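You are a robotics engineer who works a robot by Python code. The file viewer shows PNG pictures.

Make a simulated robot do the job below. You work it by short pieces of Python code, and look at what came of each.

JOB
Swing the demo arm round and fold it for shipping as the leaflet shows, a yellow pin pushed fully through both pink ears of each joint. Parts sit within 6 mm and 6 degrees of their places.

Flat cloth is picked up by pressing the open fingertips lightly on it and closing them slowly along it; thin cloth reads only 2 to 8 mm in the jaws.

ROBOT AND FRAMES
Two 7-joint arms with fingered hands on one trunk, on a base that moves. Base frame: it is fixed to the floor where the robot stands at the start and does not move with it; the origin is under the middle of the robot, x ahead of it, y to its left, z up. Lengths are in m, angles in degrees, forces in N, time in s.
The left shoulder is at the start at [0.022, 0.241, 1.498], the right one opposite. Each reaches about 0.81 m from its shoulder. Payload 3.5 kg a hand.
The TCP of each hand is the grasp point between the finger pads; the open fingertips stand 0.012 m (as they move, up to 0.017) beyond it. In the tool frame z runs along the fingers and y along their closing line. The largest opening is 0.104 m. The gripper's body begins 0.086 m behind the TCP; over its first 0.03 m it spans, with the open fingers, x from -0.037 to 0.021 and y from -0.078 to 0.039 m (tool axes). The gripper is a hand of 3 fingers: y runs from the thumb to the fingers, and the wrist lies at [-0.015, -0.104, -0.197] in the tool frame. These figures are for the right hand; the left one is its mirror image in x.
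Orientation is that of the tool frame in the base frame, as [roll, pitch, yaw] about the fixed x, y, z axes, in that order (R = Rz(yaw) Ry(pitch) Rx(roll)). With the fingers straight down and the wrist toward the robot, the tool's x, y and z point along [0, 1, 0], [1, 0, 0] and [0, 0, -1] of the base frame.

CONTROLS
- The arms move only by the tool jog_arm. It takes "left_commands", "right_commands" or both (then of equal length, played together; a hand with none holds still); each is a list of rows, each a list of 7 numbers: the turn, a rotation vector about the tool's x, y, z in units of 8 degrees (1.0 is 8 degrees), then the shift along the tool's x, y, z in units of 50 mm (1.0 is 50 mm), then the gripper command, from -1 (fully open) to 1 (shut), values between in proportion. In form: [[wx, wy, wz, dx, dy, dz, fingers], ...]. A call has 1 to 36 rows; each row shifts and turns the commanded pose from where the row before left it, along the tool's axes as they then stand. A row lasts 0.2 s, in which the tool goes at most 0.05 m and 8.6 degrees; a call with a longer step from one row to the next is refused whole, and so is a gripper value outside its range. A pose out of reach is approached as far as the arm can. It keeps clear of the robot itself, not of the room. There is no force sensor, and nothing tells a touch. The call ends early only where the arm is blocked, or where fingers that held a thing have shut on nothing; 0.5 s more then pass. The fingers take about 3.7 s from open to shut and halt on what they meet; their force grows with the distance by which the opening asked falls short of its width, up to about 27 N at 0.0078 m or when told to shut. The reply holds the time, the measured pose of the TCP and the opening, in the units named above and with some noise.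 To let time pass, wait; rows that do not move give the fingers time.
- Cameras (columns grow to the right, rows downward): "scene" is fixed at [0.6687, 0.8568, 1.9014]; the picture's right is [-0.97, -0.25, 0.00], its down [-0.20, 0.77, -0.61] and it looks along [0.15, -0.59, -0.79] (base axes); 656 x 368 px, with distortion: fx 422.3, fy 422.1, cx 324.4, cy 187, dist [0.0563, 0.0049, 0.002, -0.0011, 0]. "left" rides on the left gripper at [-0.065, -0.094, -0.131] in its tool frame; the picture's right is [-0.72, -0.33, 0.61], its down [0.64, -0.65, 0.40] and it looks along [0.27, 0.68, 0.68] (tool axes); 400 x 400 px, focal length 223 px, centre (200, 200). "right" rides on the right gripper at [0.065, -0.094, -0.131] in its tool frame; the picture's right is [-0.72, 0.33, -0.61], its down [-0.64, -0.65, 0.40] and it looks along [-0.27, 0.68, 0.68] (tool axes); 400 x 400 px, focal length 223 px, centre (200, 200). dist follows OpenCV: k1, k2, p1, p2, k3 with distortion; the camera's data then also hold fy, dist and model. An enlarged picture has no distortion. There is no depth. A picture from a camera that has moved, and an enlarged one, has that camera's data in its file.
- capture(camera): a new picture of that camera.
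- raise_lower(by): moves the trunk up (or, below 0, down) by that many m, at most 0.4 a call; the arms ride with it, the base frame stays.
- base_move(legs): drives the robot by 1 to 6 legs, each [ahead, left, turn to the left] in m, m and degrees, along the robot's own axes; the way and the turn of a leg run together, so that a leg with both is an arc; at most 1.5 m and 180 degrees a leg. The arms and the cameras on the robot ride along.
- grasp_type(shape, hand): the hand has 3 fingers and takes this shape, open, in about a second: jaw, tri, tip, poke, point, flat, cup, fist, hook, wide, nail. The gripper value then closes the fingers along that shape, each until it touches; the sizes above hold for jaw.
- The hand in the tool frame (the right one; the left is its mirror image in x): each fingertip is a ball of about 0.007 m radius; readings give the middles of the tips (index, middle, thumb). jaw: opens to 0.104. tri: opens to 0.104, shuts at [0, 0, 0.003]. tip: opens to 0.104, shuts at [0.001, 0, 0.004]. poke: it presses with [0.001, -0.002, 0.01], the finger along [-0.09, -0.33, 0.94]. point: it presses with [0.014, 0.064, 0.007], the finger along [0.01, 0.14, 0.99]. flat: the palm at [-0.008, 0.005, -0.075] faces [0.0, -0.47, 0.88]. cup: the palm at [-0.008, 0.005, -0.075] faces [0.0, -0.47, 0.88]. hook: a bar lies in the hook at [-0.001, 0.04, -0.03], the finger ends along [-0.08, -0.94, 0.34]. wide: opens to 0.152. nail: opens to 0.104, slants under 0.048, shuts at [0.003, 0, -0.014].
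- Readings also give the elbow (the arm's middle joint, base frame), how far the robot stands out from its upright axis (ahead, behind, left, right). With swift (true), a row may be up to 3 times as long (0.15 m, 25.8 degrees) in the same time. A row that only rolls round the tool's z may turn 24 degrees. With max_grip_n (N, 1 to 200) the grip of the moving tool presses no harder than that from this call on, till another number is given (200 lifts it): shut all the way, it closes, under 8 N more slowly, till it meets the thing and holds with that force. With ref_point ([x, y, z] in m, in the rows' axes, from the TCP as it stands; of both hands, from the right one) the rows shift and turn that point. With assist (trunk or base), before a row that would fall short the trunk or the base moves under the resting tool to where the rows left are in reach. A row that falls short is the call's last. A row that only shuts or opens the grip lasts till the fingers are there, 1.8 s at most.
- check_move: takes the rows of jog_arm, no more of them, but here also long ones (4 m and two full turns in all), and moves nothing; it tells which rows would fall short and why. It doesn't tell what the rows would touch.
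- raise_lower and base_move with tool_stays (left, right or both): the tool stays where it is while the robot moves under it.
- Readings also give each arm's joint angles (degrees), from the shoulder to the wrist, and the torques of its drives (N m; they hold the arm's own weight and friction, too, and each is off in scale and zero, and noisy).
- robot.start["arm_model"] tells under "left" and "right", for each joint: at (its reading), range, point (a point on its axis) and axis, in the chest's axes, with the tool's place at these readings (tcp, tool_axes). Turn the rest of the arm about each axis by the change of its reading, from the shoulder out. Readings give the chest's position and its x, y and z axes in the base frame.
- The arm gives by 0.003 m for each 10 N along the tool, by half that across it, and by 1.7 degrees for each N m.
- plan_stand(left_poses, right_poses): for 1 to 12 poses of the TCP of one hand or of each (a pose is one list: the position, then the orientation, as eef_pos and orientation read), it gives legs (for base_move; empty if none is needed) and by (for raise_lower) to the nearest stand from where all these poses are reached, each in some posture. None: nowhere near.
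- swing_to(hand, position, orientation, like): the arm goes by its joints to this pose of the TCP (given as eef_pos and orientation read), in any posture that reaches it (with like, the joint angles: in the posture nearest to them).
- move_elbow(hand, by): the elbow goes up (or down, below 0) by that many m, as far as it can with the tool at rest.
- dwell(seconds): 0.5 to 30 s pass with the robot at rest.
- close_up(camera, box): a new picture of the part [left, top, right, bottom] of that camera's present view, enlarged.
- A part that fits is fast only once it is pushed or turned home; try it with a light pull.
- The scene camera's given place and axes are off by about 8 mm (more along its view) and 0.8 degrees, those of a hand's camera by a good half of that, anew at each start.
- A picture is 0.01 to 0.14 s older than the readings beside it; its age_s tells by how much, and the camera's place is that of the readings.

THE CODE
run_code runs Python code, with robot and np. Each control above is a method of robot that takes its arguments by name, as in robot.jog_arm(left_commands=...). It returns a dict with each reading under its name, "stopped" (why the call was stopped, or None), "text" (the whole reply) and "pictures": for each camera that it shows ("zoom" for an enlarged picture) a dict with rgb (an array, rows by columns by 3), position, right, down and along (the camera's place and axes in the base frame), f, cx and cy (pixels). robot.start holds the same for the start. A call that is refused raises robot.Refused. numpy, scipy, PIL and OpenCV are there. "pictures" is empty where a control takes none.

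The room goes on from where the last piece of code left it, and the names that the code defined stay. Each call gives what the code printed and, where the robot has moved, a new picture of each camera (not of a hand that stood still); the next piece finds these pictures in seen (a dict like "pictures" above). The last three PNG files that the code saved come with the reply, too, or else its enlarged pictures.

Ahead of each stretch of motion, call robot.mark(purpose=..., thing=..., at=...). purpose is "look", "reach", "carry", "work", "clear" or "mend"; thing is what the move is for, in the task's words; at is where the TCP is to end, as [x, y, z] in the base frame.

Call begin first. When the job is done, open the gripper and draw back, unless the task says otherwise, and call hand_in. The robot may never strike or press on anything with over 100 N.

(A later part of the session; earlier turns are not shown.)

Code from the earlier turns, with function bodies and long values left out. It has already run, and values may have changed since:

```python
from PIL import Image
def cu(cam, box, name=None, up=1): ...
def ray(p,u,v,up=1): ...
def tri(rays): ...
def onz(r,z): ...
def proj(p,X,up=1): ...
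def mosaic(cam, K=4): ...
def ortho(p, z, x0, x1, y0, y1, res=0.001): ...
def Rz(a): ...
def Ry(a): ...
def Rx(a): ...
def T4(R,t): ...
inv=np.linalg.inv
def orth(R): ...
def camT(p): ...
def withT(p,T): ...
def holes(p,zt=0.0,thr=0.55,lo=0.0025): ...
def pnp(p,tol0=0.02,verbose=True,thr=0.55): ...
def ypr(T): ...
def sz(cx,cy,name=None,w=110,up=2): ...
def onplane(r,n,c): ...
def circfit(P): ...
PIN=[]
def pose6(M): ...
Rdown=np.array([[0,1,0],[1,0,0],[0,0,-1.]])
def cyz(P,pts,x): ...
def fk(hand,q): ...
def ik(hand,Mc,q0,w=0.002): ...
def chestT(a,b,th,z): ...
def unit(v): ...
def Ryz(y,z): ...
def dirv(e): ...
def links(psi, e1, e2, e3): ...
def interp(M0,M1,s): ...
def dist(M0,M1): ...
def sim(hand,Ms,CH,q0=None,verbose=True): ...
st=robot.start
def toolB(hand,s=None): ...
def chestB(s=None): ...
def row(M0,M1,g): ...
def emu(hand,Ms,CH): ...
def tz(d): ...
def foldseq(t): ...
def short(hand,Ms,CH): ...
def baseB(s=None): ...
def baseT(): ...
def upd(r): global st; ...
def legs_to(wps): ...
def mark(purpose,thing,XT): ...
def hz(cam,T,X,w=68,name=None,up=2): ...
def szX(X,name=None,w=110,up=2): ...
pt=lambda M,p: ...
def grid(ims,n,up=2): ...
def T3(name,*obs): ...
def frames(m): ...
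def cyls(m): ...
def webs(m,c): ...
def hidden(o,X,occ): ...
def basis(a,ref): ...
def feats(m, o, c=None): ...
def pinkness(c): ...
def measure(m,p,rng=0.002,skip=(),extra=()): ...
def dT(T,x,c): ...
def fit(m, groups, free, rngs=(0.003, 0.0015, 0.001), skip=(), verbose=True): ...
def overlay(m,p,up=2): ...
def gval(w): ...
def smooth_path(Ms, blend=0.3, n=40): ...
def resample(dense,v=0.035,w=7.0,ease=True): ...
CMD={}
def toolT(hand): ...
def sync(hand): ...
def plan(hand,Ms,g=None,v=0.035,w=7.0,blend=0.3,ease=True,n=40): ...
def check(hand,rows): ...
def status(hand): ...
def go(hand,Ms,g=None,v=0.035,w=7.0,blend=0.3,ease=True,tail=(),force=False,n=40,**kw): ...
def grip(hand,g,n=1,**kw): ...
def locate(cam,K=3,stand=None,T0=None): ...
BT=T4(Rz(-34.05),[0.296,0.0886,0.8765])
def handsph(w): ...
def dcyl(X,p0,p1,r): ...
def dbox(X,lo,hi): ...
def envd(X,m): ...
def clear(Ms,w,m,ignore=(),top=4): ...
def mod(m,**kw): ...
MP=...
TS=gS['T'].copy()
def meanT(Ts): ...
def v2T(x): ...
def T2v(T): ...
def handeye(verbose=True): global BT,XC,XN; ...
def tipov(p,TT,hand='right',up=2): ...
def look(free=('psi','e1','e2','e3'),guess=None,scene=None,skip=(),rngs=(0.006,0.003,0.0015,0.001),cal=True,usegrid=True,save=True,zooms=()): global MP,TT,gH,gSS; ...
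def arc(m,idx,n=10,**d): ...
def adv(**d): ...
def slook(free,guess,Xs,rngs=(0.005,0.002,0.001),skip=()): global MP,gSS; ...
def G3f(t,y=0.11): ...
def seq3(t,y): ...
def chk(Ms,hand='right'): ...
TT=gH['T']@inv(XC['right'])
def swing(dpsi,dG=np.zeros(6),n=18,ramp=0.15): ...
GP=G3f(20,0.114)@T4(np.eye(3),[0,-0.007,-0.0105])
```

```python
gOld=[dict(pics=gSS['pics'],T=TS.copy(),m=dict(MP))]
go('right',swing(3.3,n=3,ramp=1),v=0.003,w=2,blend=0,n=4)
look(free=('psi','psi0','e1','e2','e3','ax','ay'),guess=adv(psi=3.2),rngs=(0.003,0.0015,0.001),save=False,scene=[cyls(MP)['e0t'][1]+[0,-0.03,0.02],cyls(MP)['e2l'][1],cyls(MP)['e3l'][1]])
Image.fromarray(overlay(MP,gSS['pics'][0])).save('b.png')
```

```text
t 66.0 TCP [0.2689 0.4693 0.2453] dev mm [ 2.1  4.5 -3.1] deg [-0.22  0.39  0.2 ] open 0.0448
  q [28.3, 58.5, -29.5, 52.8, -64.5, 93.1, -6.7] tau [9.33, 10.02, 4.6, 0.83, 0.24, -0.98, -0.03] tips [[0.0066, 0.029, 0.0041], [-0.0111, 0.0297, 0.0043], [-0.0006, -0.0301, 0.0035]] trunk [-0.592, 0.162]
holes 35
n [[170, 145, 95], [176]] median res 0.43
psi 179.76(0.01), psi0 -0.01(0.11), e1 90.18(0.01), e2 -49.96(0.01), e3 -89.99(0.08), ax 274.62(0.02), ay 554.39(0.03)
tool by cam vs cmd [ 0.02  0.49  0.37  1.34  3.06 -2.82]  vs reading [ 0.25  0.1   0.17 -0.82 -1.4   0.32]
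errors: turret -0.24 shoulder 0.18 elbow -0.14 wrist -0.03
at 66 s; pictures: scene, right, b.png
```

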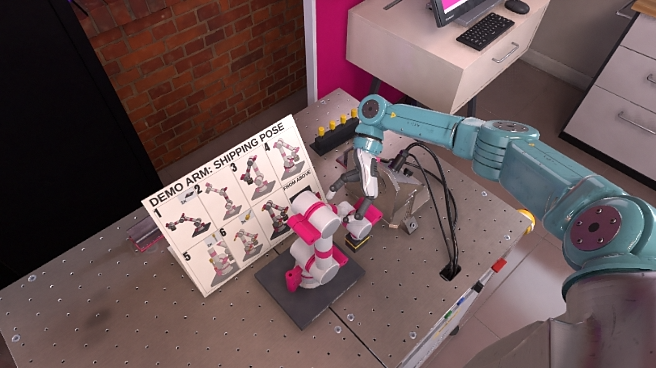

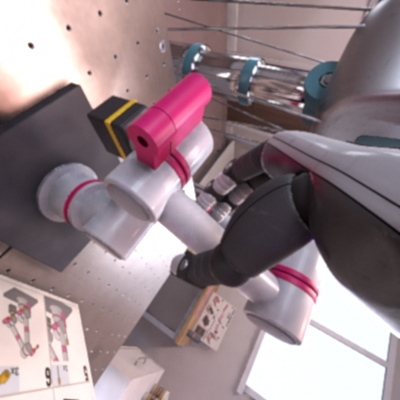

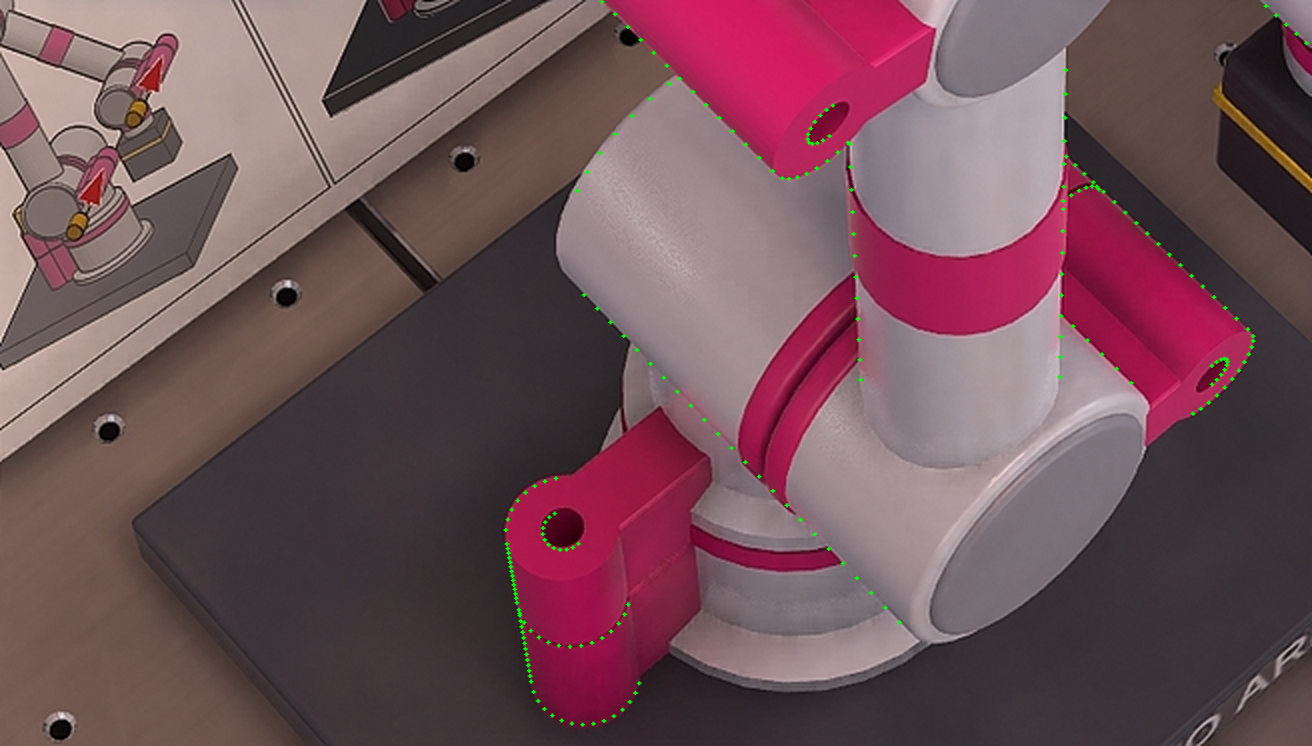

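```python
go('right',swing(0.3,n=1,ramp=1),v=0.003,w=2,blend=0,n=4)
SC=lambda:[cyls(MP)['e0t'][1]+[0,-0.03,0.02],cyls(MP)['e2l'][1],cyls(MP)['e3l'][1]]
look(free=('psi','psi0','e1','e2','e3','ax','ay'),guess=adv(psi=0.2),rngs=(0.002,0.001),save=False,scene=SC())
handeye()
for q4 in (2,15,26,35,45,60,130,144):
    p=fk('right',[20,10,0,q4,0,0,0])[1];print(q4,np.linalg.norm(p[5]-p[1]).round(3),end='; ')
c=cyls(MP);HOLE={k_:c[n][1] for k_,n in (('base','e0t'),('shoulder','e1l'),('elbow','e2l'),('wrist','e3l'))};print(HOLE)
TT=gH['T']@inv(XC['right'])
p=szX(pt(TT,[0,0.02,-0.04]));Image.fromarray(tipov(p,TT)).save('a.png');pS=p
pH=hz('right',gH['T'],pt(TT,[0,0.03,-0.03]),w=100);Image.fromarray(tipov(pH,TT)).save('b.png')
```

```text
t 66.6 TCP [0.2693 0.4694 0.2452] dev mm [ 2.1  4.6 -3. ] deg [-0.68  0.25  0.11] open 0.0439
  q [29.2, 58.1, -29.9, 51.7, -64.9, 94.1, -7.3] tau [9.37, 9.65, 4.81, 1.4, 0.43, -1.0, -0.02] tips [[0.0066, 0.029, 0.0041], [-0.0108, 0.0294, 0.0041], [-0.0006, -0.0301, 0.0035]] trunk [-0.592, 0.162]
holes 31
n [[167, 142, 86], [171]] median res 0.42
psi 180.39(0.01), psi0 -0.05(0.10), e1 90.17(0.01), e2 -49.98(0.01), e3 -89.92(0.09), ax 274.63(0.02), ay 554.38(0.03)
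tool by cam vs cmd [-0.43  0.32  0.29  1.42  2.72 -2.55]  vs reading [ 0.25  0.07  0.18 -0.7  -1.85  0.41]
errors: turret 0.44 shoulder 0.17 elbow -0.15 wrist 0.05
BT (array([  0.  ,   0.  , -33.97]), array([0.2871, 0.0848, 0.8791])) dXr [-0.76 -0.26 -0.22 -1.51  6.24 -2.13] dXl [-0.24  0.3  -0.61 -1.09  0.89 -1.6 ] sd [0.04 0.36 0.44 0.41 0.04 0.03 0.04 0.33 0.3  0.37 0.1  0.1  0.1  0.91 0.92 0.89]
[[ 0.09 -0.1  -0.02 -0.49  0.45  1.24]
 [-0.03 -0.02 -0.02 -0.55 -0.99  0.2 ]
 [ 0.13  0.05 -0.01  0.81 -0.42 -0.15]
 [ 0.   -0.    0.01  0.18 -0.05 -0.07]
 [ 0.23  0.01  0.33  0.35  0.34  0.21]
 [ 0.02 -0.11  0.2  -0.38 -0.66 -0.36]
 [ 0.19 -0.01  0.09  0.14  0.39 -0.14]
 [ 0.14  0.01  0.14  0.04 -0.56  0.19]]
2 0.581; 15 0.583; 26 0.578; 35 0.57; 45 0.558; 60 0.531; 130 0.298; 144 0.235; {'base': array([0.2742, 0.6144, 0.0916]), 'shoulder': array([0.2005, 0.5069, 0.1261]), 'elbow': array([0.1996, 0.6008, 0.3336]), 'wrist': array([0.2009, 0.4   , 0.2079])}
at 67 s; pictures: scene, a.png, b.png
```

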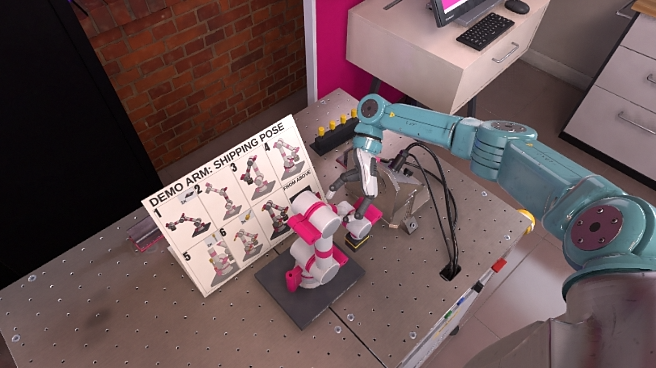

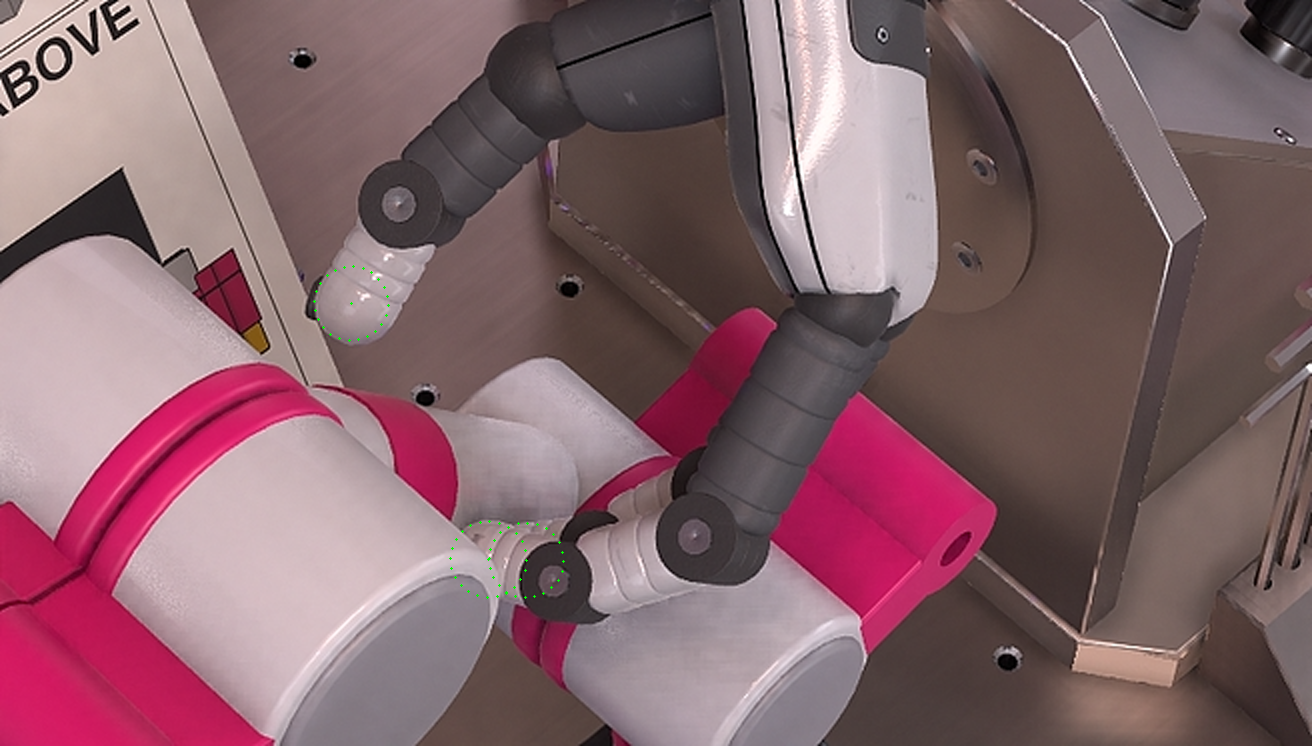

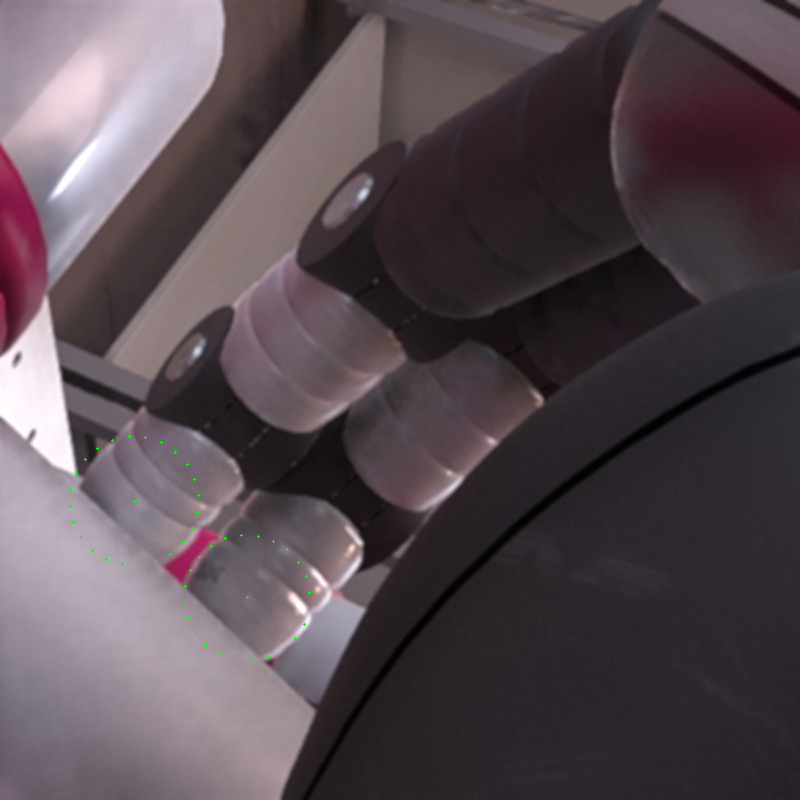

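```python
for n,s,h in (('PIP',(693,537),(348,200)),('DIP',(554,581),(186,356))):
    x,e=tri([ray(pS,*s,2),ray(pH,*h,2)]);print(n,pt(inv(TT),x),e)
qq=withT(pS,inv(TT)@TS)
for n,s,x in (('PIP',(693,537),-0.021),('DIP',(554,581),-0.019),('MCP',(845,305),-0.018),('thIP',(399,203),-0.008),('thMP',(540,75),0.002)): print(n,onplane(ray(qq,*s,2),[1,0,0],x))
def emu2(hand,items):
    cur=toolB(hand);rows=[]
    for M,CH in items:
        MB=chestB()@inv(CH)@M;rows.append(row(cur,MB,0.8));cur=MB
    return robot.check_move(**{hand+'_commands':rows})['text'].split('\n')[0]
CH0=inv(BT)@chestB();print(ypr(CH0))
def pickpose(i,yaw,dz=0): return T4(Rz(yaw)@Rdown,PIN[i]+[0,0,-0.007+dz])
def basepose(phi,dz): return T4(Rz(-phi)@Rdown,HOLE['base']+[0,0,0.019+dz])
def horpose(n,roll,da): return T4(Ryz(dirv(roll),[1,0,0]),HOLE[n]+[-0.019-da,0,0])
ret=CMD['right']@T4(np.eye(3),[-0.01,0.01,-0.05])
hov=T4(Rz(-40)@Rdown,[0.17,0.2,0.38])
for th,b0,z in ((85,0.14,0.41),(70,0.22,0.41),(70,0.22,0.38),(80,0.2,0.44)):
    CH=chestT(-0.295,b0,th,z)
    items=[(ret,CH0),(interp(ret,T4(Rz(70)@Rdown,[0.2,0.3,0.36]),1),CH0),(hov,CH0),(pickpose(0,8,0.09),CH),(pickpose(0,8),CH),(pickpose(3,-5),CH),(pickpose(0,8,0.09),CH)]
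    print(th,b0,z,emu2('right',items)[:200])
    q=sim('right',[(str(i),CH@inv(C_)@M) for i,(M,C_) in enumerate(items)],CH,st['right_joint angles'])
```

```text
PIP [ 0.0127  0.046  -0.027 ] [0.0038, 0.0038]
DIP [ 0.0101  0.0388 -0.0012] [0.0054, 0.0054]
PIP [-0.021   0.0523 -0.0346]
DIP [-0.019   0.0425 -0.0073]
MCP [-0.018   0.0348 -0.081 ]
thIP [-0.008  -0.0371 -0.0179]
thMP [ 0.002  -0.0429 -0.0519]
(array([-0.02,  0.33, 28.73]), array([-0.2953,  0.6639,  0.6184]))
85 0.14 0.41 every row is in reach
0          [ 19  68 -26  65 -56  91  -5] err 0.000 0.0 elbow [0.23 0.18 0.3 ] wrist [0.35 0.42 0.23]
1          [ -4 122 -55  94  14  46  60] err 0.000 0.0 elbow [0.21 0.14 0.55] wrist [0.36 0.27 0.35]
2          [ 35 130 -75 124  50 -42 103] err 0.000 0.0 elbow [0.19 0.03 0.55] wrist [0.25 0.23 0.37]
3          [ 43 103 -77  50 100 -38  32] err 0.000 0.0 elbow [0.24 0.09 0.44] wrist [0.49 0.2  0.37]
4          [ 39  92 -90  40 116 -26  28] err 0.000 0.0 elbow [0.25 0.12 0.4 ] wrist [0.49 0.2  0.28]
5          [  44  102 -115   50  133  -17   29] err 0.000 0.0 elbow [0.24 0.08 0.43] wrist [0.48 0.09 0.28]
6          [ 35 103 -73  50 105 -36  32] err 0.000 0.0 elbow [0.24 0.1  0.45] wrist [0.49 0.2  0.37]
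70 0.22 0.41 every row is in reach
0          [ 19  68 -26  65 -56  91  -5] err 0.000 0.0 elbow [0.22 0.12 0.3 ] wrist [0.4  0.33 0.23]
1          [ -4 122 -55  94  14  46  60] err 0.000 0.0 elbow [0.2  0.09 0.55] wrist [0.37 0.18 0.35]
2          [ 35 130 -75 124  50 -42 103] err 0.000 0.0 elbow [ 0.14 -0.01  0.55] wrist [0.26 0.16 0.37]
3          [ 47  87 -53  45  77 -50  26] err 0.000 0.0 elbow [0.23 0.09 0.4 ] wrist [0.49 0.2  0.37]
4          [ 39  78 -55  35  83 -39  23] err 0.000 0.0 elbow [0.23 0.12 0.35] wrist [0.49 0.2  0.28]
5          [ 22  92 -72  43 112 -26  30] err 0.000 0.0 elbow [0.23 0.07 0.4 ] wrist [0.48 0.09 0.28]
6          [ 44  87 -49  45  76 -50  26] err 0.000 0.0 elbow [0.23 0.09 0.39] wrist [0.49 0.2  0.37]
70 0.22 0.38 every row is in reach
0          [ 19  68 -26  65 -56  91  -5] err 0.000 0.0 elbow [0.22 0.12 0.27] wrist [0.4  0.33 0.2 ]
1          [ -4 122 -55  94  14  46  60] err 0.000 0.0 elbow [0.2  0.09 0.52] wrist [0.37 0.18 0.32]
2          [ 35 130 -75 124  50 -42 103] err 0.000 0.0 elbow [ 0.14 -0.01  0.52] wrist [0.26 0.16 0.34]
3          [ 50  87 -49  46  73 -55  25] err 0.000 0.0 elbow [0.23 0.09 0.37] wrist [0.49 0.2  0.37]
4          [ 40  82 -53  40  81 -42  26] err 0.000 0.0 elbow [0.23 0.11 0.34] wrist [0.49 0.2  0.28]
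5          [ 29  97 -75  47 107 -29  33] err 0.000 0.0 elbow [0.22 0.06 0.39] wrist [0.48 0.09 0.28]
6          [ 49  87 -47  46  73 -55  25] err 0.000 0.0 elbow [0.23 0.09 0.37] wrist [0.49 0.2  0.37]
80 0.2 0.44 every row is in reach
0          [ 19  68 -26  65 -56  91  -5] err 0.000 0.0 elbow [0.23 0.19 0.33] wrist [0.37 0.42 0.26]
1          [ -4 122 -55  94  14  46  60] err 0.000 0.0 elbow [0.21 0.16 0.58] wrist [0.37 0.28 0.38]
2          [ 35 130 -75 124  50 -42 103] err 0.000 0.0 elbow [0.18 0.04 0.58] wrist [0.26 0.24 0.4 ]
3          [ 43 100 -81  49 104 -33  27] err 0.000 0.0 elbow [0.24 0.11 0.46] wrist [0.49 0.2  0.37]
4          [ 34  87 -88  35 127 -23  15] err 0.000 0.0 elbow [0.24 0.15 0.4 ] wrist [0.49 0.2  0.28]
5          [  56   94 -134   41  164  -16    2] err 0.000 0.0 elbow [0.24 0.11 0.43] wrist [0.48 0.09 0.28]
6          [ 42 100 -80  49 105 -33  27] err 0.000 0.0 elbow [0.24 0.11 0.46] wrist [0.49 0.2  0.37]
at 67 s; pictures: scene
```

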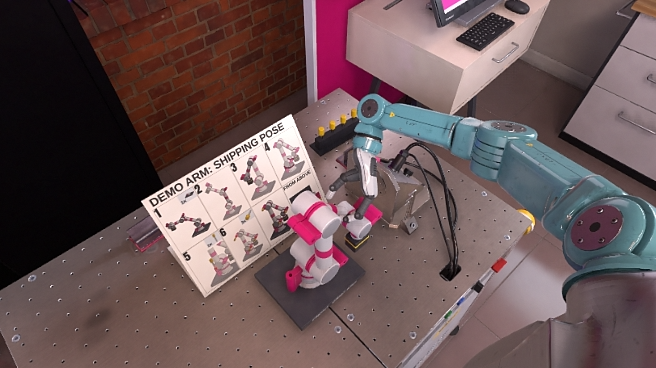

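```python
def handsph(w):
    h=w/2+0.005;S=[]
    def cap(n,a,b,r0,r1,k_=5):
        for s in np.linspace(0,1,k_): S.append((n,np.array(a)*(1-s)+np.array(b)*s,r0*(1-s)+r1*s))
    dy=np.interp(h,[0.007,0.029,0.059],[0.022,0.041,0.064]);dz=np.interp(h,[0.007,0.029,0.059],[-0.004,-0.007,-0.012])
    py=np.interp(h,[0.007,0.029,0.059],[0.038,0.051,0.064]);pz=np.interp(h,[0.007,0.029,0.059],[-0.029,-0.034,-0.041])
    for x in (0.006,-0.011):
        cap('tip',(x,h,0.004),(x,dy,dz),0.007,0.008,3);cap('fing',(x,dy,dz),(x*1.25,py,pz),0.008,0.0095);cap('fing',(x*1.25,py,pz),(x*1.5,0.032,-0.08),0.0095,0.011)
    my=np.interp(h,[0.007,0.03,0.059],[0.033,0.043,0.052])
    cap('tip',(0,-h,0.003),(0,-h-0.008,-0.017),0.0075,0.009,3);cap('thumb',(0,-h-0.008,-0.017),(0.003,-my,-0.052),0.009,0.011);cap('thumb',(0.003,-my,-0.052),(0.008,-0.025,-0.095),0.012,0.016)
    for x in (-0.01,0.006): cap('palm',(x,0.022,-0.088),(x,-0.035,-0.118),0.018,0.024)
    cap('cuff',(-0.015,-0.055,-0.133),(-0.015,-0.085,-0.172),0.036,0.038,3)
    S.append(('wrist',np.array([-0.015,-0.104,-0.197]),0.054));S.append(('cam',np.array([0.068,-0.102,-0.139]),0.024))
    return [s[0] for s in S],np.array([s[1] for s in S]),np.array([s[2] for s in S])
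for phi in (160,170,180,190): print(phi,clear([basepose(phi,d) for d in np.linspace(0.075,0,16)],0.018,MP,top=5))
for n in ('shoulder','elbow','wrist'):
  for roll in (0,-45,-90): print(n,roll,clear([horpose(n,roll,d) for d in np.linspace(0.08,0,9)],0.018,MP,top=4))
CHp=chestT(-0.296,0.18,80,0.41)
pre_items=[(ret,CH0),(T4(Rz(70)@Rdown,[0.2,0.3,0.36]),CH0),(hov,CH0),(pickpose(0,8,0.09),CHp),(pickpose(0,8),CHp),(pickpose(0,8,0.09),CHp)]
for th,b0,z in ((80,0.8,0.618),(80,0.85,0.58),(60,0.88,0.618),(60,0.92,0.56),(80,0.78,0.53)):
    CH=chestT(-0.296,b0,th,z)
    app=basepose(180,0.08);app[1,3]+=0.08
    items=pre_items+[(T4(Rz(95)@Rdown,[0.36,0.82,0.3]),CH),(app,CH),(basepose(180,0.075),CH),(basepose(180,-0.01),CH)]
    print(th,b0,z,emu2('right',items)[:200])
    q=sim('right',[(str(i),CH@inv(C_)@M) for i,(M,C_) in enumerate(items[:6])],CH,st['right_joint angles'],False)
    q=sim('right',[(str(i),CH@inv(C_)@M) for i,(M,C_) in enumerate(items[6:])],CH,q)
```

```text
160 [('h1', (0.0002, 'fing', 15)), ('e0t', (0.0084, 'tip', 15)), ('t1', (0.013, 'fing', 0)), ('n0', (0.016, 'tip', 14)), ('h2', (0.018, 'palm', 0))]
170 [('h1', (0.0062, 'fing', 15)), ('e0t', (0.0084, 'tip', 15)), ('h2', (0.0147, 'palm', 0)), ('e2s', (0.0185, 'palm', 0)), ('t1', (0.0185, 'fing', 1))]
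180 [('e0t', (0.0084, 'tip', 15)), ('h2', (0.0114, 'palm', 0)), ('h1', (0.0127, 'fing', 15)), ('e2s', (0.0178, 'palm', 0)), ('n0', (0.0219, 'tip', 15))]
190 [('h2', (0.0078, 'palm', 0)), ('e0t', (0.0084, 'tip', 15)), ('h1', (0.0141, 'thumb', 15)), ('e2s', (0.0172, 'palm', 0)), ('n0', (0.0242, 'tip', 15))]
shoulder 0 [('h1', (0.0075, 'tip', 8)), ('e1l', (0.0084, 'tip', 8)), ('t1', (0.0221, 'tip', 8)), ('bx', (0.0298, 'tip', 8))]
shoulder -45 [('h1', (0.0074, 'tip', 8)), ('e1l', (0.0085, 'tip', 8)), ('t1', (0.0209, 'tip', 8)), ('bx', (0.0329, 'tip', 8))]
shoulder -90 [('e1l', (0.0085, 'tip', 8)), ('h1', (0.0088, 'tip', 8)), ('t1', (0.0282, 'tip', 8)), ('bx', (0.036, 'tip', 8))]
elbow 0 [('e2l', (0.0084, 'tip', 8)), ('h2', (0.0092, 'tip', 8)), ('t1', (0.0245, 'tip', 8)), ('e2s', (0.0529, 'tip', 8))]
elbow -45 [('e2l', (0.0085, 'tip', 8)), ('h2', (0.0127, 'tip', 8)), ('t1', (0.0307, 'tip', 8)), ('e2s', (0.053, 'tip', 8))]
elbow -90 [('e2l', (0.0085, 'tip', 8)), ('h2', (0.0125, 'tip', 8)), ('t1', (0.0288, 'tip', 8)), ('e2s', (0.0531, 'tip', 8))]
wrist 0 [('e3l', (0.0084, 'tip', 8)), ('h3', (0.0161, 'tip', 8)), ('bx', (0.0289, 'tip', 8)), ('posit', (0.0478, 'thumb', 8))]
wrist -45 [('e3l', (0.0085, 'tip', 8)), ('h3', (0.0154, 'tip', 8)), ('bx', (0.0248, 'tip', 8)), ('e3s', (0.0531, 'tip', 8))]
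wrist -90 [('e3l', (0.0085, 'tip', 8)), ('h3', (0.0171, 'tip', 8)), ('bx', (0.0252, 'tip', 8)), ('e3s', (0.0532, 'tip', 8))]
80 0.8 0.618 every row is in reach
0          [  94  128 -114   87  126  -53  -74] err 0.000 0.0 elbow [0.17 0.57 0.59] wrist [0.38 0.72 0.5 ]
1          [ 108  123 -140   75  109  -86 -151] err 0.000 0.0 elbow [0.18 0.6  0.55] wrist [0.38 0.71 0.39]
2          [ 108  130 -137   67  104  -90 -163] err 0.000 0.0 elbow [0.15 0.57 0.54] wrist [0.38 0.63 0.38]
3          [ 136  134 -147   45   86  -92 -172] err 0.001 0.2 elbow [0.15 0.62 0.46] wrist [0.38 0.63 0.3 ]
80 0.85 0.58 every row is in reach
0          [  92  135 -106   87  126  -62  -76] err 0.000 0.0 elbow [0.14 0.6  0.57] wrist [0.38 0.72 0.5 ]
1          [  98  129 -129   77  109  -91 -156] err 0.000 0.0 elbow [0.16 0.62 0.54] wrist [0.38 0.71 0.39]
2          [  99  133 -130   66  106  -93 -169] err 0.000 0.0 elbow [0.14 0.6  0.53] wrist [0.38 0.63 0.38]
3          [ 122  135 -139   53   90  -93 -172] err 0.004 1.8 elbow [0.14 0.63 0.45] wrist [0.37 0.64 0.3 ]
60 0.88 0.618 every row is in reach
0          [  84  103 -110   80  137  -52  -81] err 0.000 0.0 elbow [0.16 0.59 0.61] wrist [0.38 0.72 0.5 ]
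1          [  69   88 -124   67  134  -75 -163] err 0.000 0.0 elbow [0.2  0.65 0.59] wrist [0.38 0.71 0.39]
2          [  86   94 -147   64  134  -74 -172] err 0.005 1.8 elbow [0.18 0.62 0.59] wrist [0.37 0.63 0.39]
3          [ -17   60   -3   41   90  -90 -172] err 0.006 2.3 elbow [0.14 0.63 0.47] wrist [0.37 0.64 0.3 ]
60 0.92 0.56 every row is in reach
0          [ 84 110 -99  82 132 -63 -78] err 0.000 0.0 elbow [0.14 0.6  0.56] wrist [0.38 0.72 0.5 ]
1          [  81  101 -121   73  121  -87 -159] err 0.000 0.0 elbow [0.16 0.63 0.55] wrist [0.38 0.71 0.39]
2          [  90  106 -132   63  118  -90 -172] err 0.000 0.0 elbow [0.15 0.62 0.54] wrist [0.38 0.63 0.38]
3          [  81   95 -147   66  134  -66 -172] err 0.019 6.7 elbow [0.18 0.65 0.54] wrist [0.35 0.65 0.32]
80 0.78 0.53 every row is in reach
0          [ 85 129 -95  92 126 -60 -63] err 0.000 0.0 elbow [0.16 0.55 0.54] wrist [0.38 0.72 0.5 ]
1          [  91  125 -118   87  115  -92 -143] err 0.000 0.0 elbow [0.18 0.56 0.51] wrist [0.38 0.71 0.39]
2          [  89  131 -120   82  113  -93 -155] err 0.000 0.0 elbow [0.15 0.54 0.52] wrist [0.38 0.63 0.38]
3          [ 107  128 -138   70  107  -88 -160] err 0.000 0.0 elbow [0.16 0.56 0.46] wrist [0.38 0.63 0.3 ]
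at 67 s; pictures: scene
```

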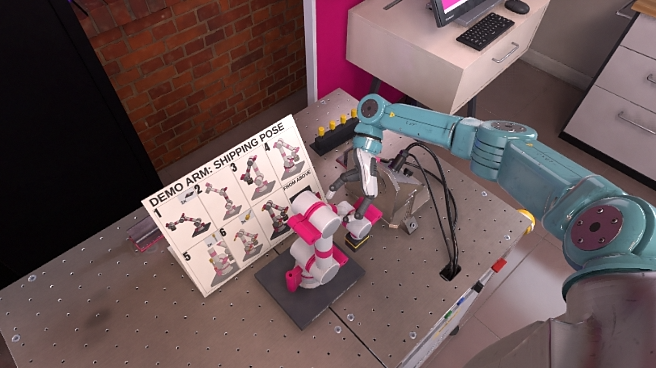

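```python
for phi in (45,55,65,75,90,110,130):
    dzs=np.arange(0.075,-0.001,-0.003)
    cl=[clear([basepose(phi,d)],0.024,MP,ignore=('e0t',),top=1)[0] for d in dzs]
    okd=[d for i,d in enumerate(dzs) if all(c_[1][0]>0.004 for c_ in cl[:i+1])]
    print(phi,'min dz',round(min(okd),3) if okd else None,clear([basepose(phi,d) for d in okd or [0.075]],0.024,MP,top=4))
def short2(items):
    tx=emu2('right',items)
    return 'ok' if 'every row' in tx else tx[28:95]
for th,b0 in ((80,0.16),(70,0.2),(85,0.1)):
  CHp=chestT(-0.296,b0,th,0.41)
  pre_items=[(ret,CH0),(T4(Rz(70)@Rdown,[0.2,0.3,0.36]),CH0),(hov,CH0),(pickpose(1,5,0.09),CHp),(pickpose(1,5),CHp),(pickpose(1,5,0.09),CHp)]
  for z in (0.41,0.55):
    CH=chestT(-0.296,b0,th,z)
    for n in ('wrist','shoulder','elbow'):
        out=[]
        for roll in (0,-45,30):
            h0=horpose(n,roll,0.08);m_=interp(pickpose(1,5),h0,0.5);m_[:3,3]=[0.25,0.27,0.36]
            out.append(short2(pre_items+[(m_,CH),(h0,CH),(horpose(n,roll,-0.01),CH)]))
        print(th,b0,z,n,out)
```

```text
45 min dz None [('e2l', (-0.0031, 'cuff', 0)), ('e2s', (0.0023, 'cuff', 0)), ('h2', (0.0171, 'palm', 0)), ('t2', (0.0295, 'palm', 0))]
55 min dz 0.045 [('e2l', (0.0047, 'cuff', 0)), ('h1', (0.0052, 'tip', 10)), ('e2s', (0.007, 'cuff', 0)), ('h2', (0.017, 'palm', 0))]
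65 min dz 0.045 [('h1', (0.0046, 'tip', 10)), ('e2l', (0.0114, 'cuff', 0)), ('e2s', (0.0119, 'cuff', 0)), ('h2', (0.0168, 'palm', 0))]
75 min dz 0.045 [('h1', (0.0046, 'tip', 10)), ('e2s', (0.0147, 'palm', 0)), ('e2l', (0.017, 'cuff', 0)), ('h2', (0.017, 'palm', 0))]
90 min dz 0.045 [('h1', (0.0057, 'tip', 10)), ('t1', (0.0133, 'fing', 0)), ('e2s', (0.0168, 'palm', 0)), ('h2', (0.018, 'palm', 0))]
110 min dz 0.045 [('t1', (0.0054, 'fing', 0)), ('h1', (0.0056, 'tip', 10)), ('h2', (0.0176, 'palm', 0)), ('e2s', (0.0184, 'palm', 0))]
130 min dz 0.042 [('h1', (0.0058, 'tip', 11)), ('t1', (0.0084, 'fing', 5)), ('h2', (0.0188, 'palm', 0)), ('e2s', (0.0198, 'palm', 0))]
80 0.16 0.41 wrist [' row 7, 8, 9 (row 7: joint 4 at its end (1 is at the shoulder); sho', ' row 7, 8, 9 (row 7: joint 4 at its end (1 is at the shoulder); sho', ' row 7, 8, 9 (row 7: joint 4 at its end (1 is at the shoulder); sho']
80 0.16 0.41 shoulder [' row 7, 8, 9 (row 7: joint 4 at its end (1 is at the shoulder); sho', ' row 7, 8, 9 (row 7: joint 4 at its end (1 is at the shoulder); sho', ' row 7, 8, 9 (row 7: joint 4 at its end (1 is at the shoulder); sho']
80 0.16 0.41 elbow [' row 7, 8, 9 (row 7: joint 4 at its end (1 is at the shoulder); sho', ' row 7, 8 (row 7: joint 4 at its end (1 is at the shoulder); short ', ' row 7, 8, 9 (row 7: joint 4 at its end (1 is at the shoulder); sho']
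80 0.16 0.55 wrist [' row 7, 8, 9 (row 7: joint 4 at its end (1 is at the shoulder); sho', ' row 7, 8 (row 7: joint 4 at its end (1 is at the shoulder); short ', ' row 7, 8, 9 (row 7: joint 4 at its end (1 is at the shoulder); sho']
80 0.16 0.55 shoulder [' row 7, 8 (row 7: joint 4 at its end (1 is at the shoulder); short ', ' row 7, 8 (row 7: joint 4 at its end (1 is at the shoulder); short ', ' row 7, 8, 9 (row 7: joint 4 at its end (1 is at the shoulder); sho']
80 0.16 0.55 elbow [' row 7, 8, 9 (row 7: joint 4 at its end (1 is at the shoulder); sho', ' row 7, 8 (row 7: joint 4 at its end (1 is at the shoulder); short ', ' row 7, 8, 9 (row 7: joint 4 at its end (1 is at the shoulder); sho']
70 0.2 0.41 wrist [' row 7, 8, 9 (row 7: joint 4 at its end (1 is at the shoulder); sho', ' row 7, 8, 9 (row 7: joint 4 at its end (1 is at the shoulder); sho', ' row 7, 8, 9 (row 7: joint 4 at its end (1 is at the shoulder); sho']
70 0.2 0.41 shoulder [' row 7, 8, 9 (row 7: joint 4 at its end (1 is at the shoulder); sho', ' row 7, 8, 9 (row 7: joint 4 at its end (1 is at the shoulder); sho', ' row 7, 8, 9 (row 7: joint 4 at its end (1 is at the shoulder); sho']
70 0.2 0.41 elbow [' row 7, 8 (row 7: joint 4 at its end (1 is at the shoulder); short ', ' row 7, 8, 9 (row 7: joint 4 at its end (1 is at the shoulder); sho', ' row 7, 8, 9 (row 7: joint 4 at its end (1 is at the shoulder); sho']
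70 0.2 0.55 wrist [' row 7, 8 (row 7: joint 4 at its end (1 is at the shoulder); short ', ' row 7, 8 (row 7: joint 4 at its end (1 is at the shoulder); short ', ' row 7, 8 (row 7: joint 4 at its end (1 is at the shoulder); short ']
70 0.2 0.55 shoulder [' row 7, 8 (row 7: joint 4 at its end (1 is at the shoulder); short ', ' row 7, 8 (row 7: joint 4 at its end (1 is at the shoulder); short ', ' row 7, 8 (row 7: joint 4 at its end (1 is at the shoulder); short ']
70 0.2 0.55 elbow [' row 7, 8 (row 7: joint 4 at its end (1 is at the shoulder); short ', ' row 7, 8 (row 7: joint 4 at its end (1 is at the shoulder); short ', ' row 7, 8 (row 7: joint 4 at its end (1 is at the shoulder); short ']
85 0.1 0.41 wrist [' row 7, 8, 9 (row 7: joint 4 at its end (1 is at the shoulder); sho', ' row 8 (row 8: joint 4 at its end (1 is at the shoulder); short by ', ' row 7, 8, 9 (row 7: joint 4 at its end (1 is at the shoulder); sho']
85 0.1 0.41 shoulder [' row 7, 8, 9 (row 7: joint 4 at its end (1 is at the shoulder); sho', ' row 8, 9 (row 8: joint 1, 2 at its end (1 is at the shoulder); sho', ' row 7, 8, 9 (row 7: joint 4 at its end (1 is at the shoulder); sho']
85 0.1 0.41 elbow [' row 7, 8 (row 7: joint 4 at its end (1 is at the shoulder); short ', ' row 8 (row 8: joint 1, 2 at its end (1 is at the shoulder); short ', ' row 7, 8, 9 (row 7: joint 4 at its end (1 is at the shoulder); sho']
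85 0.1 0.55 wrist [' row 7, 8, 9 (row 7: joint 4 at its end (1 is at the shoulder); sho', ' row 7, 8, 9 (row 7: joint 4 at its end (1 is at the shoulder); sho', ' row 7, 8, 9 (row 7: joint 4 at its end (1 is at the shoulder); sho']
85 0.1 0.55 shoulder [' row 7, 8, 9 (row 7: joint 4 at its end (1 is at the shoulder); sho', ' row 7, 8, 9 (row 7: joint 4 at its end (1 is at the shoulder); sho', ' row 7, 8, 9 (row 7: joint 4 at its end (1 is at the shoulder); sho']
85 0.1 0.55 elbow [' row 7, 8, 9 (row 7: joint 4 at its end (1 is at the shoulder); sho', ' row 7, 8, 9 (row 7: joint 4 at its end (1 is at the shoulder); sho', ' row 7, 8, 9 (row 7: joint 4 at its end (1 is at the shoulder); sho']
at 67 s; pictures: scene
```

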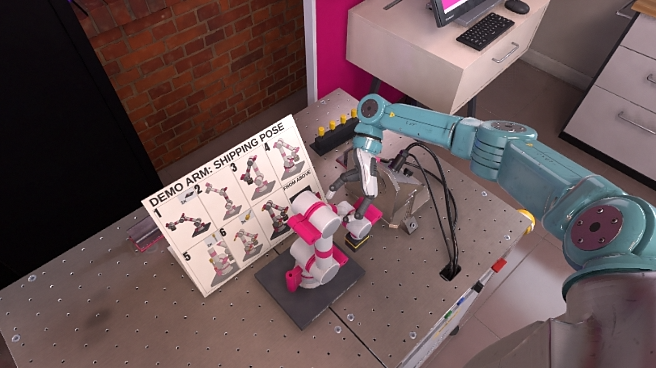

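```python
CMD['right']=CMD['right']@v2T([0,0.3,0.2,1.5,0.5,-1.5])
un=CMD['right']@T4(np.eye(3),[0,0.012,-0.003])
ret=un@T4(np.eye(3),[-0.02,0.0,-0.05])
m1=T4(Rz(70)@Rdown,[0.25,0.33,0.35]);hov=T4(Rz(-43)@Rdown,[0.22,0.22,0.38])
rows,ps=plan('right',[un,ret,m1,hov],gval(0.04),w=8.3);print(len(rows),check('right',rows),clear(ps,0.044,MP,top=5))
print(ret[:3,3])
```

```text
31 every row is in reach [('t2', (0.0038, 'tip', 0)), ('h3', (0.0153, 'tip', 0)), ('e3l', (0.0427, 'fing', 0)), ('t1', (0.0453, 'tip', 0)), ('bx', (0.0508, 'tip', 0))]
[0.2468 0.4465 0.29  ]
at 67 s; pictures: scene
```

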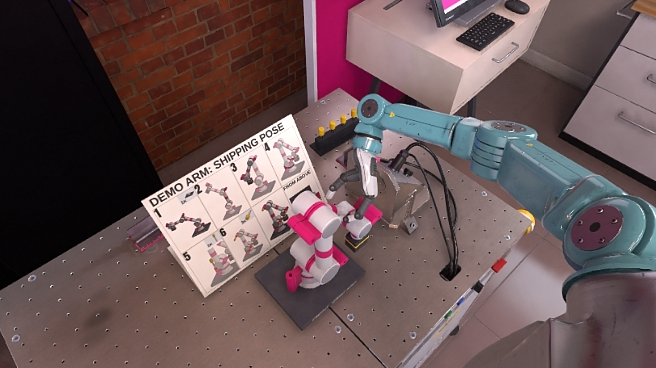

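```python
mark('clear','demo arm (forearm)',hov)
go('right',[un,ret,m1,hov],gval(0.044),w=8.3,v=0.03)
look(free=('psi','psi0','e1','e2','e3','ax','ay'),rngs=(0.003,0.0015,0.001),scene=SC())
```

```text
t 73.3 TCP [0.2206 0.2201 0.3786] dev mm [0.5 0.3 1.4] deg [ 0.1   0.1  -0.27] open 0.0434
  q [17.4, 124.4, -58.4, 117.6, 55.5, -43.3, 108.4] tau [1.86, 10.93, 3.8, -2.41, -0.26, -0.08, 0.0] tips [[0.0066, 0.029, 0.0041], [-0.0108, 0.0294, 0.0041], [-0.0006, -0.0301, 0.0035]] trunk [-0.592, 0.162]
holes 64
n [[167, 140, 95], [0]] median res 0.34
psi 180.46(0.02), psi0 -0.01(0.11), e1 90.17(0.01), e2 -49.99(0.01), e3 -89.97(0.20), ax 274.62(0.02), ay 554.41(0.03)
tool by cam vs cmd [ 0.01  0.19 -0.32  2.4  -1.52  0.74]  vs reading [-0.09  0.09 -0.05  1.94 -1.84 -0.61]
errors: turret 0.47 shoulder 0.17 elbow -0.16 wrist 0.02
at 73 s; pictures: scene, right, a.png, b.png
```

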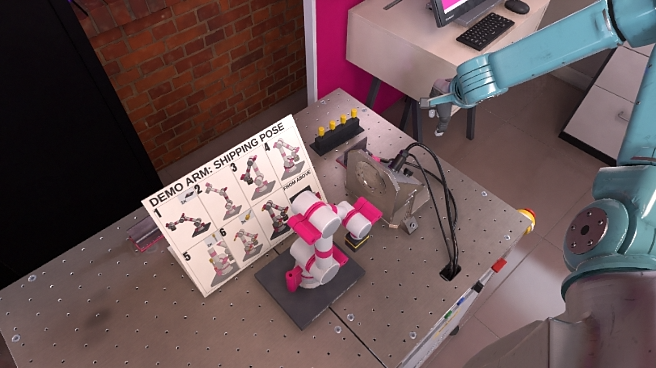

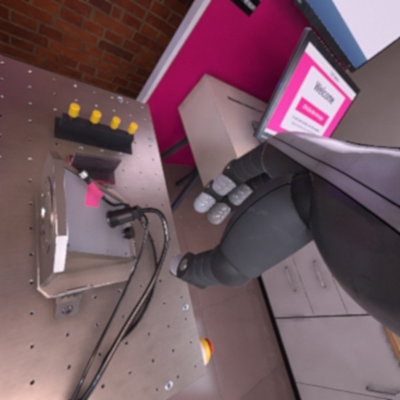

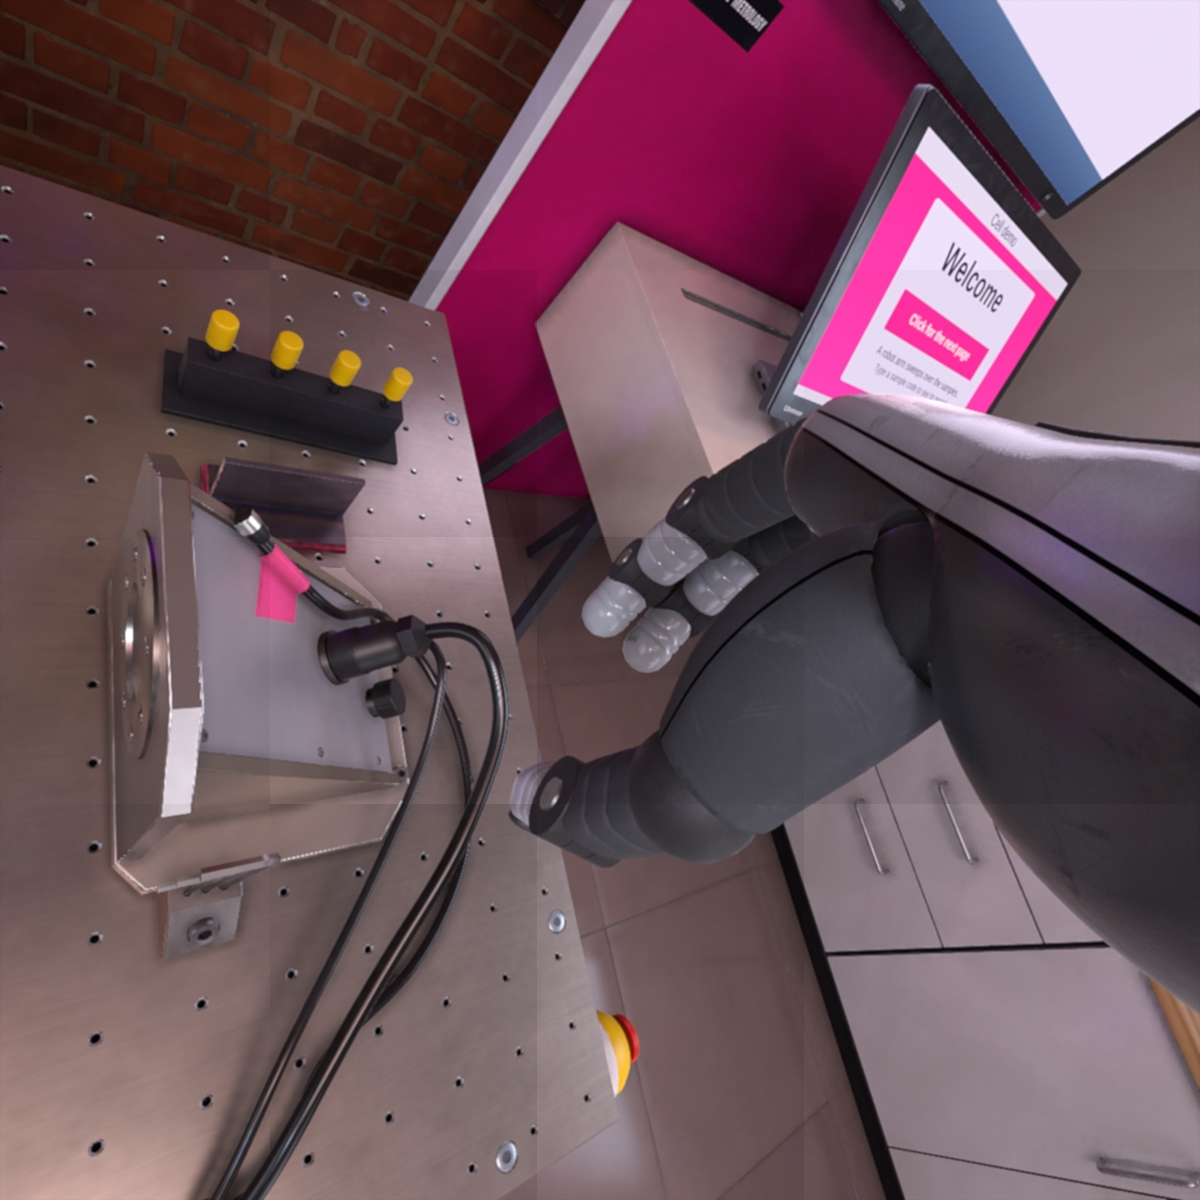

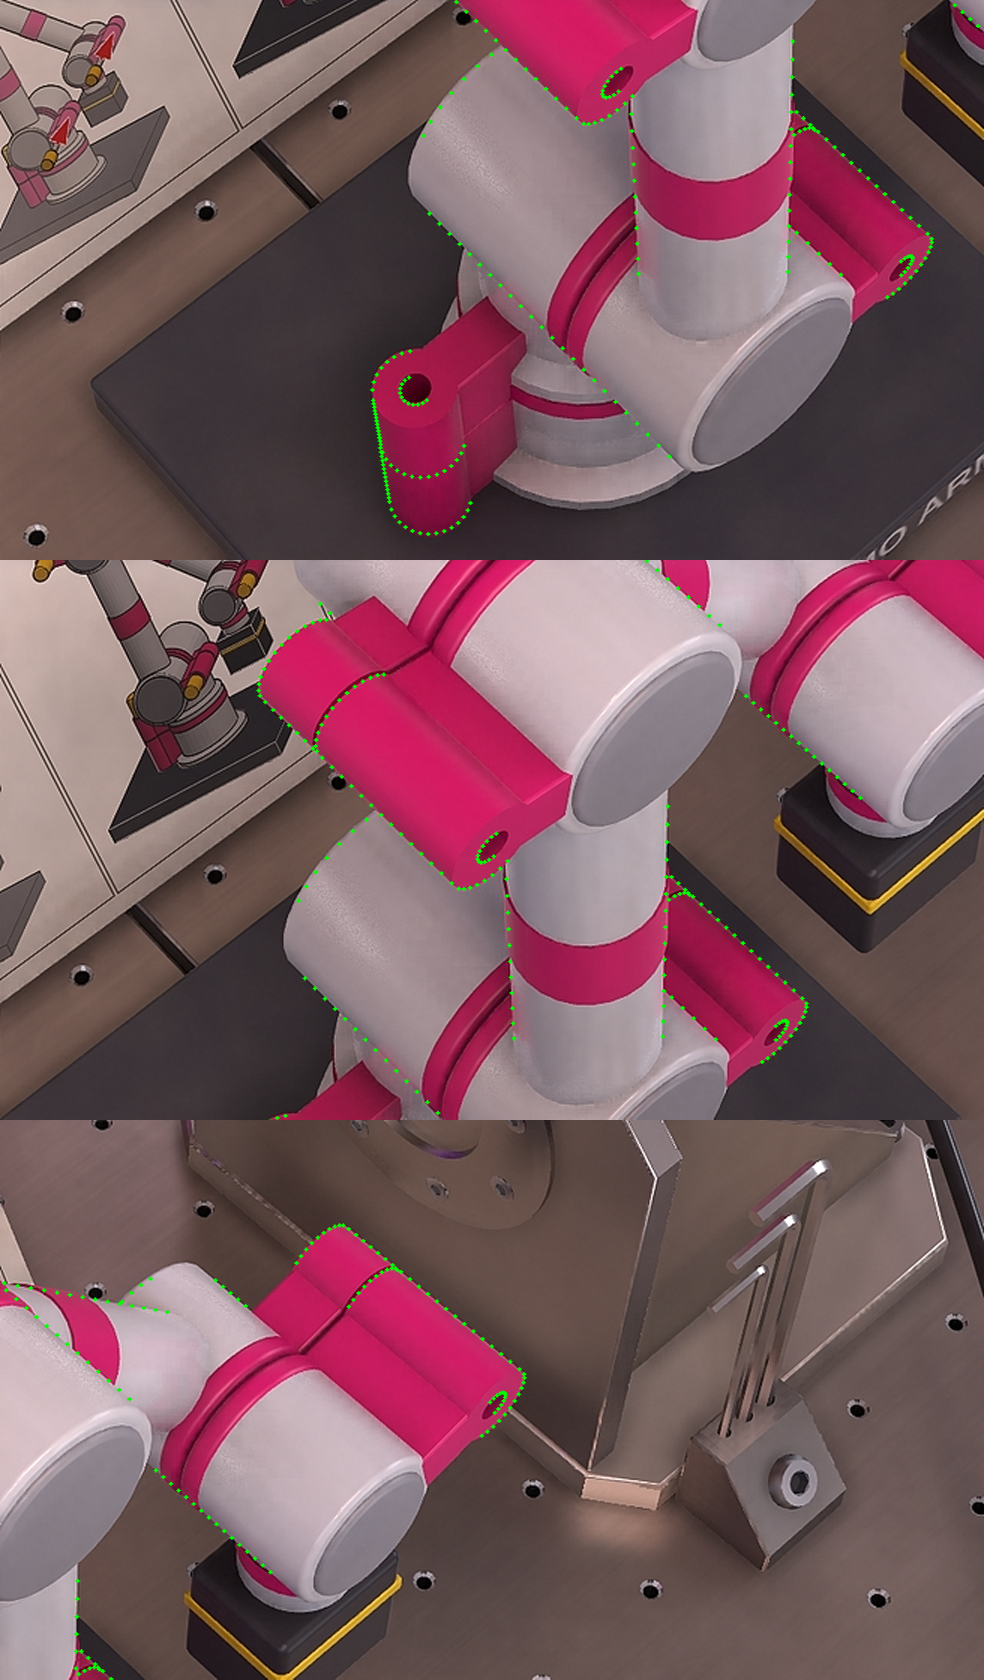

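```python
print('hex top',tri([ray(gSS['pics'][2],822,1168-1120,1.5),ray(withT(gH['pics'][0],gH['T']),272,858)]),tri([ray(gSS['pics'][2],755,1215-1120,1.5),ray(withT(gH['pics'][0],gH['T']),200,876)]))
def drive(wps,**kw):
    lg=legs_to(wps);r=upd(robot.base_move(legs=lg,**kw));sync('right');sync('left');print('legs',np.round(lg,3),'->',baseT());status('right');return r
mark('reach','yellow pin',pickpose(0,8))
print(baseT())
drive([(-0.30,0.18,80)]);
```

```text
hex top (array([0.2119, 0.2462, 0.161 ]), [0.0008, 0.0008]) (array([0.2112, 0.2763, 0.1668]), [0.0, 0.0])
[-0.2978  0.6634 28.5696]
legs [[-0.407 -0.29  51.43 ]] -> [-0.291   0.1792 81.0696]
t 76.4 TCP [0.3769 0.323  0.3787] dev mm [0. 0. 0.] deg [-0.  0.  0.] open 0.0434
  q [17.4, 124.4, -58.4, 117.5, 55.6, -43.1, 108.2] tau [2.42, 11.14, 4.11, -2.14, -0.32, -0.23, 0.05] tips [[0.0066, 0.029, 0.0041], [-0.0108, 0.0294, 0.0041], [-0.0006, -0.0301, 0.0035]] trunk [-0.592, 0.162]
at 76 s; pictures: scene, right, left
```

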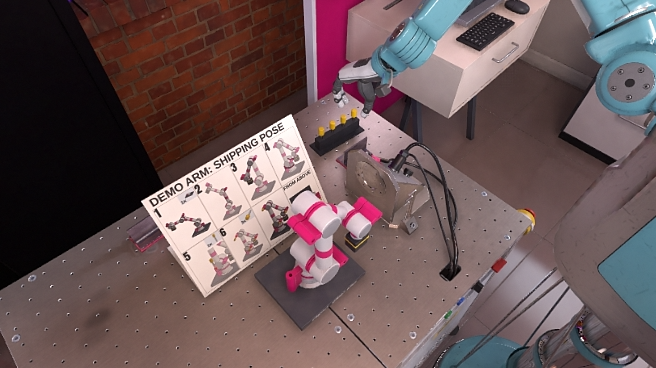

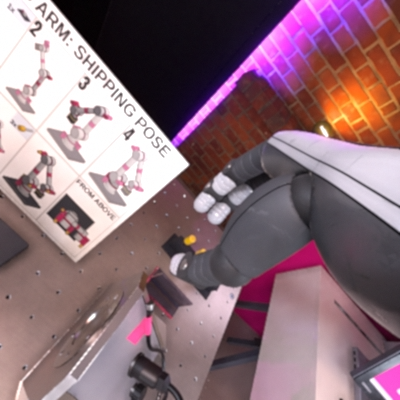

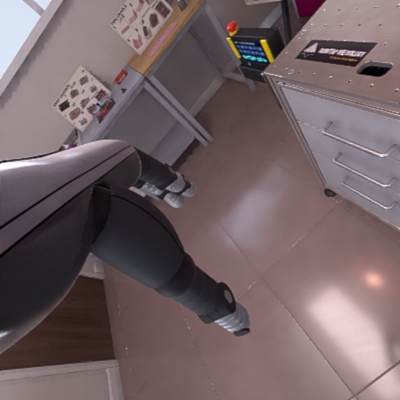

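```python
_envd=envd
def envd(X,m):
    D=_envd(X,m);D['posit']=np.minimum.reduce([dbox(X,[0.225,0.255,0],[0.425,0.315,0.21]),dbox(X,[0.24,0.21,0],[0.42,0.26,0.16]),dbox(X,[0.22,0.12,0],[0.43,0.22,0.125])])
    D['hexkeys']=np.minimum(dbox(X,[0.185,0.238,0],[0.225,0.30,0.172]),dbox(X,[0.145,0.235,0],[0.225,0.30,0.04]))
    D['cable2']=dcyl(X,np.array([0.235,0.109,0.119]),np.array([0.06,0.24,0.045]),0.018)
    return D
sz_=chestB()[2,3]-BT[2,3];print(sz_)
up_=pickpose(0,6,0.045+0.205)
rows,ps=plan('right',[up_]);print(clear(ps,0.044,MP))
go('right',[up_],v=0.045)
print('elbow',pt(inv(BT),st['right_elbow']))
```

```text
0.6187419686350546
[('leaflet', (0.1158, 'tip', 4)), ('posit', (0.1394, 'tip', 3)), ('e3s', (0.1929, 'tip', 0)), ('e3l', (0.2027, 'tip', 0))]
t 78.4 TCP [0.5925 0.2262 0.3323] dev mm [-0.5 -0.9  0. ] deg [0.2  0.   0.23] open 0.0434
  q [22.3, 100.1, -70.9, 51.7, 109.1, -27.8, 34.9] tau [1.44, 15.23, 3.46, -3.38, -0.1, 0.58, 0.06] tips [[0.0066, 0.029, 0.0041], [-0.0108, 0.0294, 0.0041], [-0.0006, -0.0301, 0.0035]] trunk [-0.592, 0.162]
elbow [0.2503 0.1179 0.6481]
at 78 s; pictures: scene, right
```

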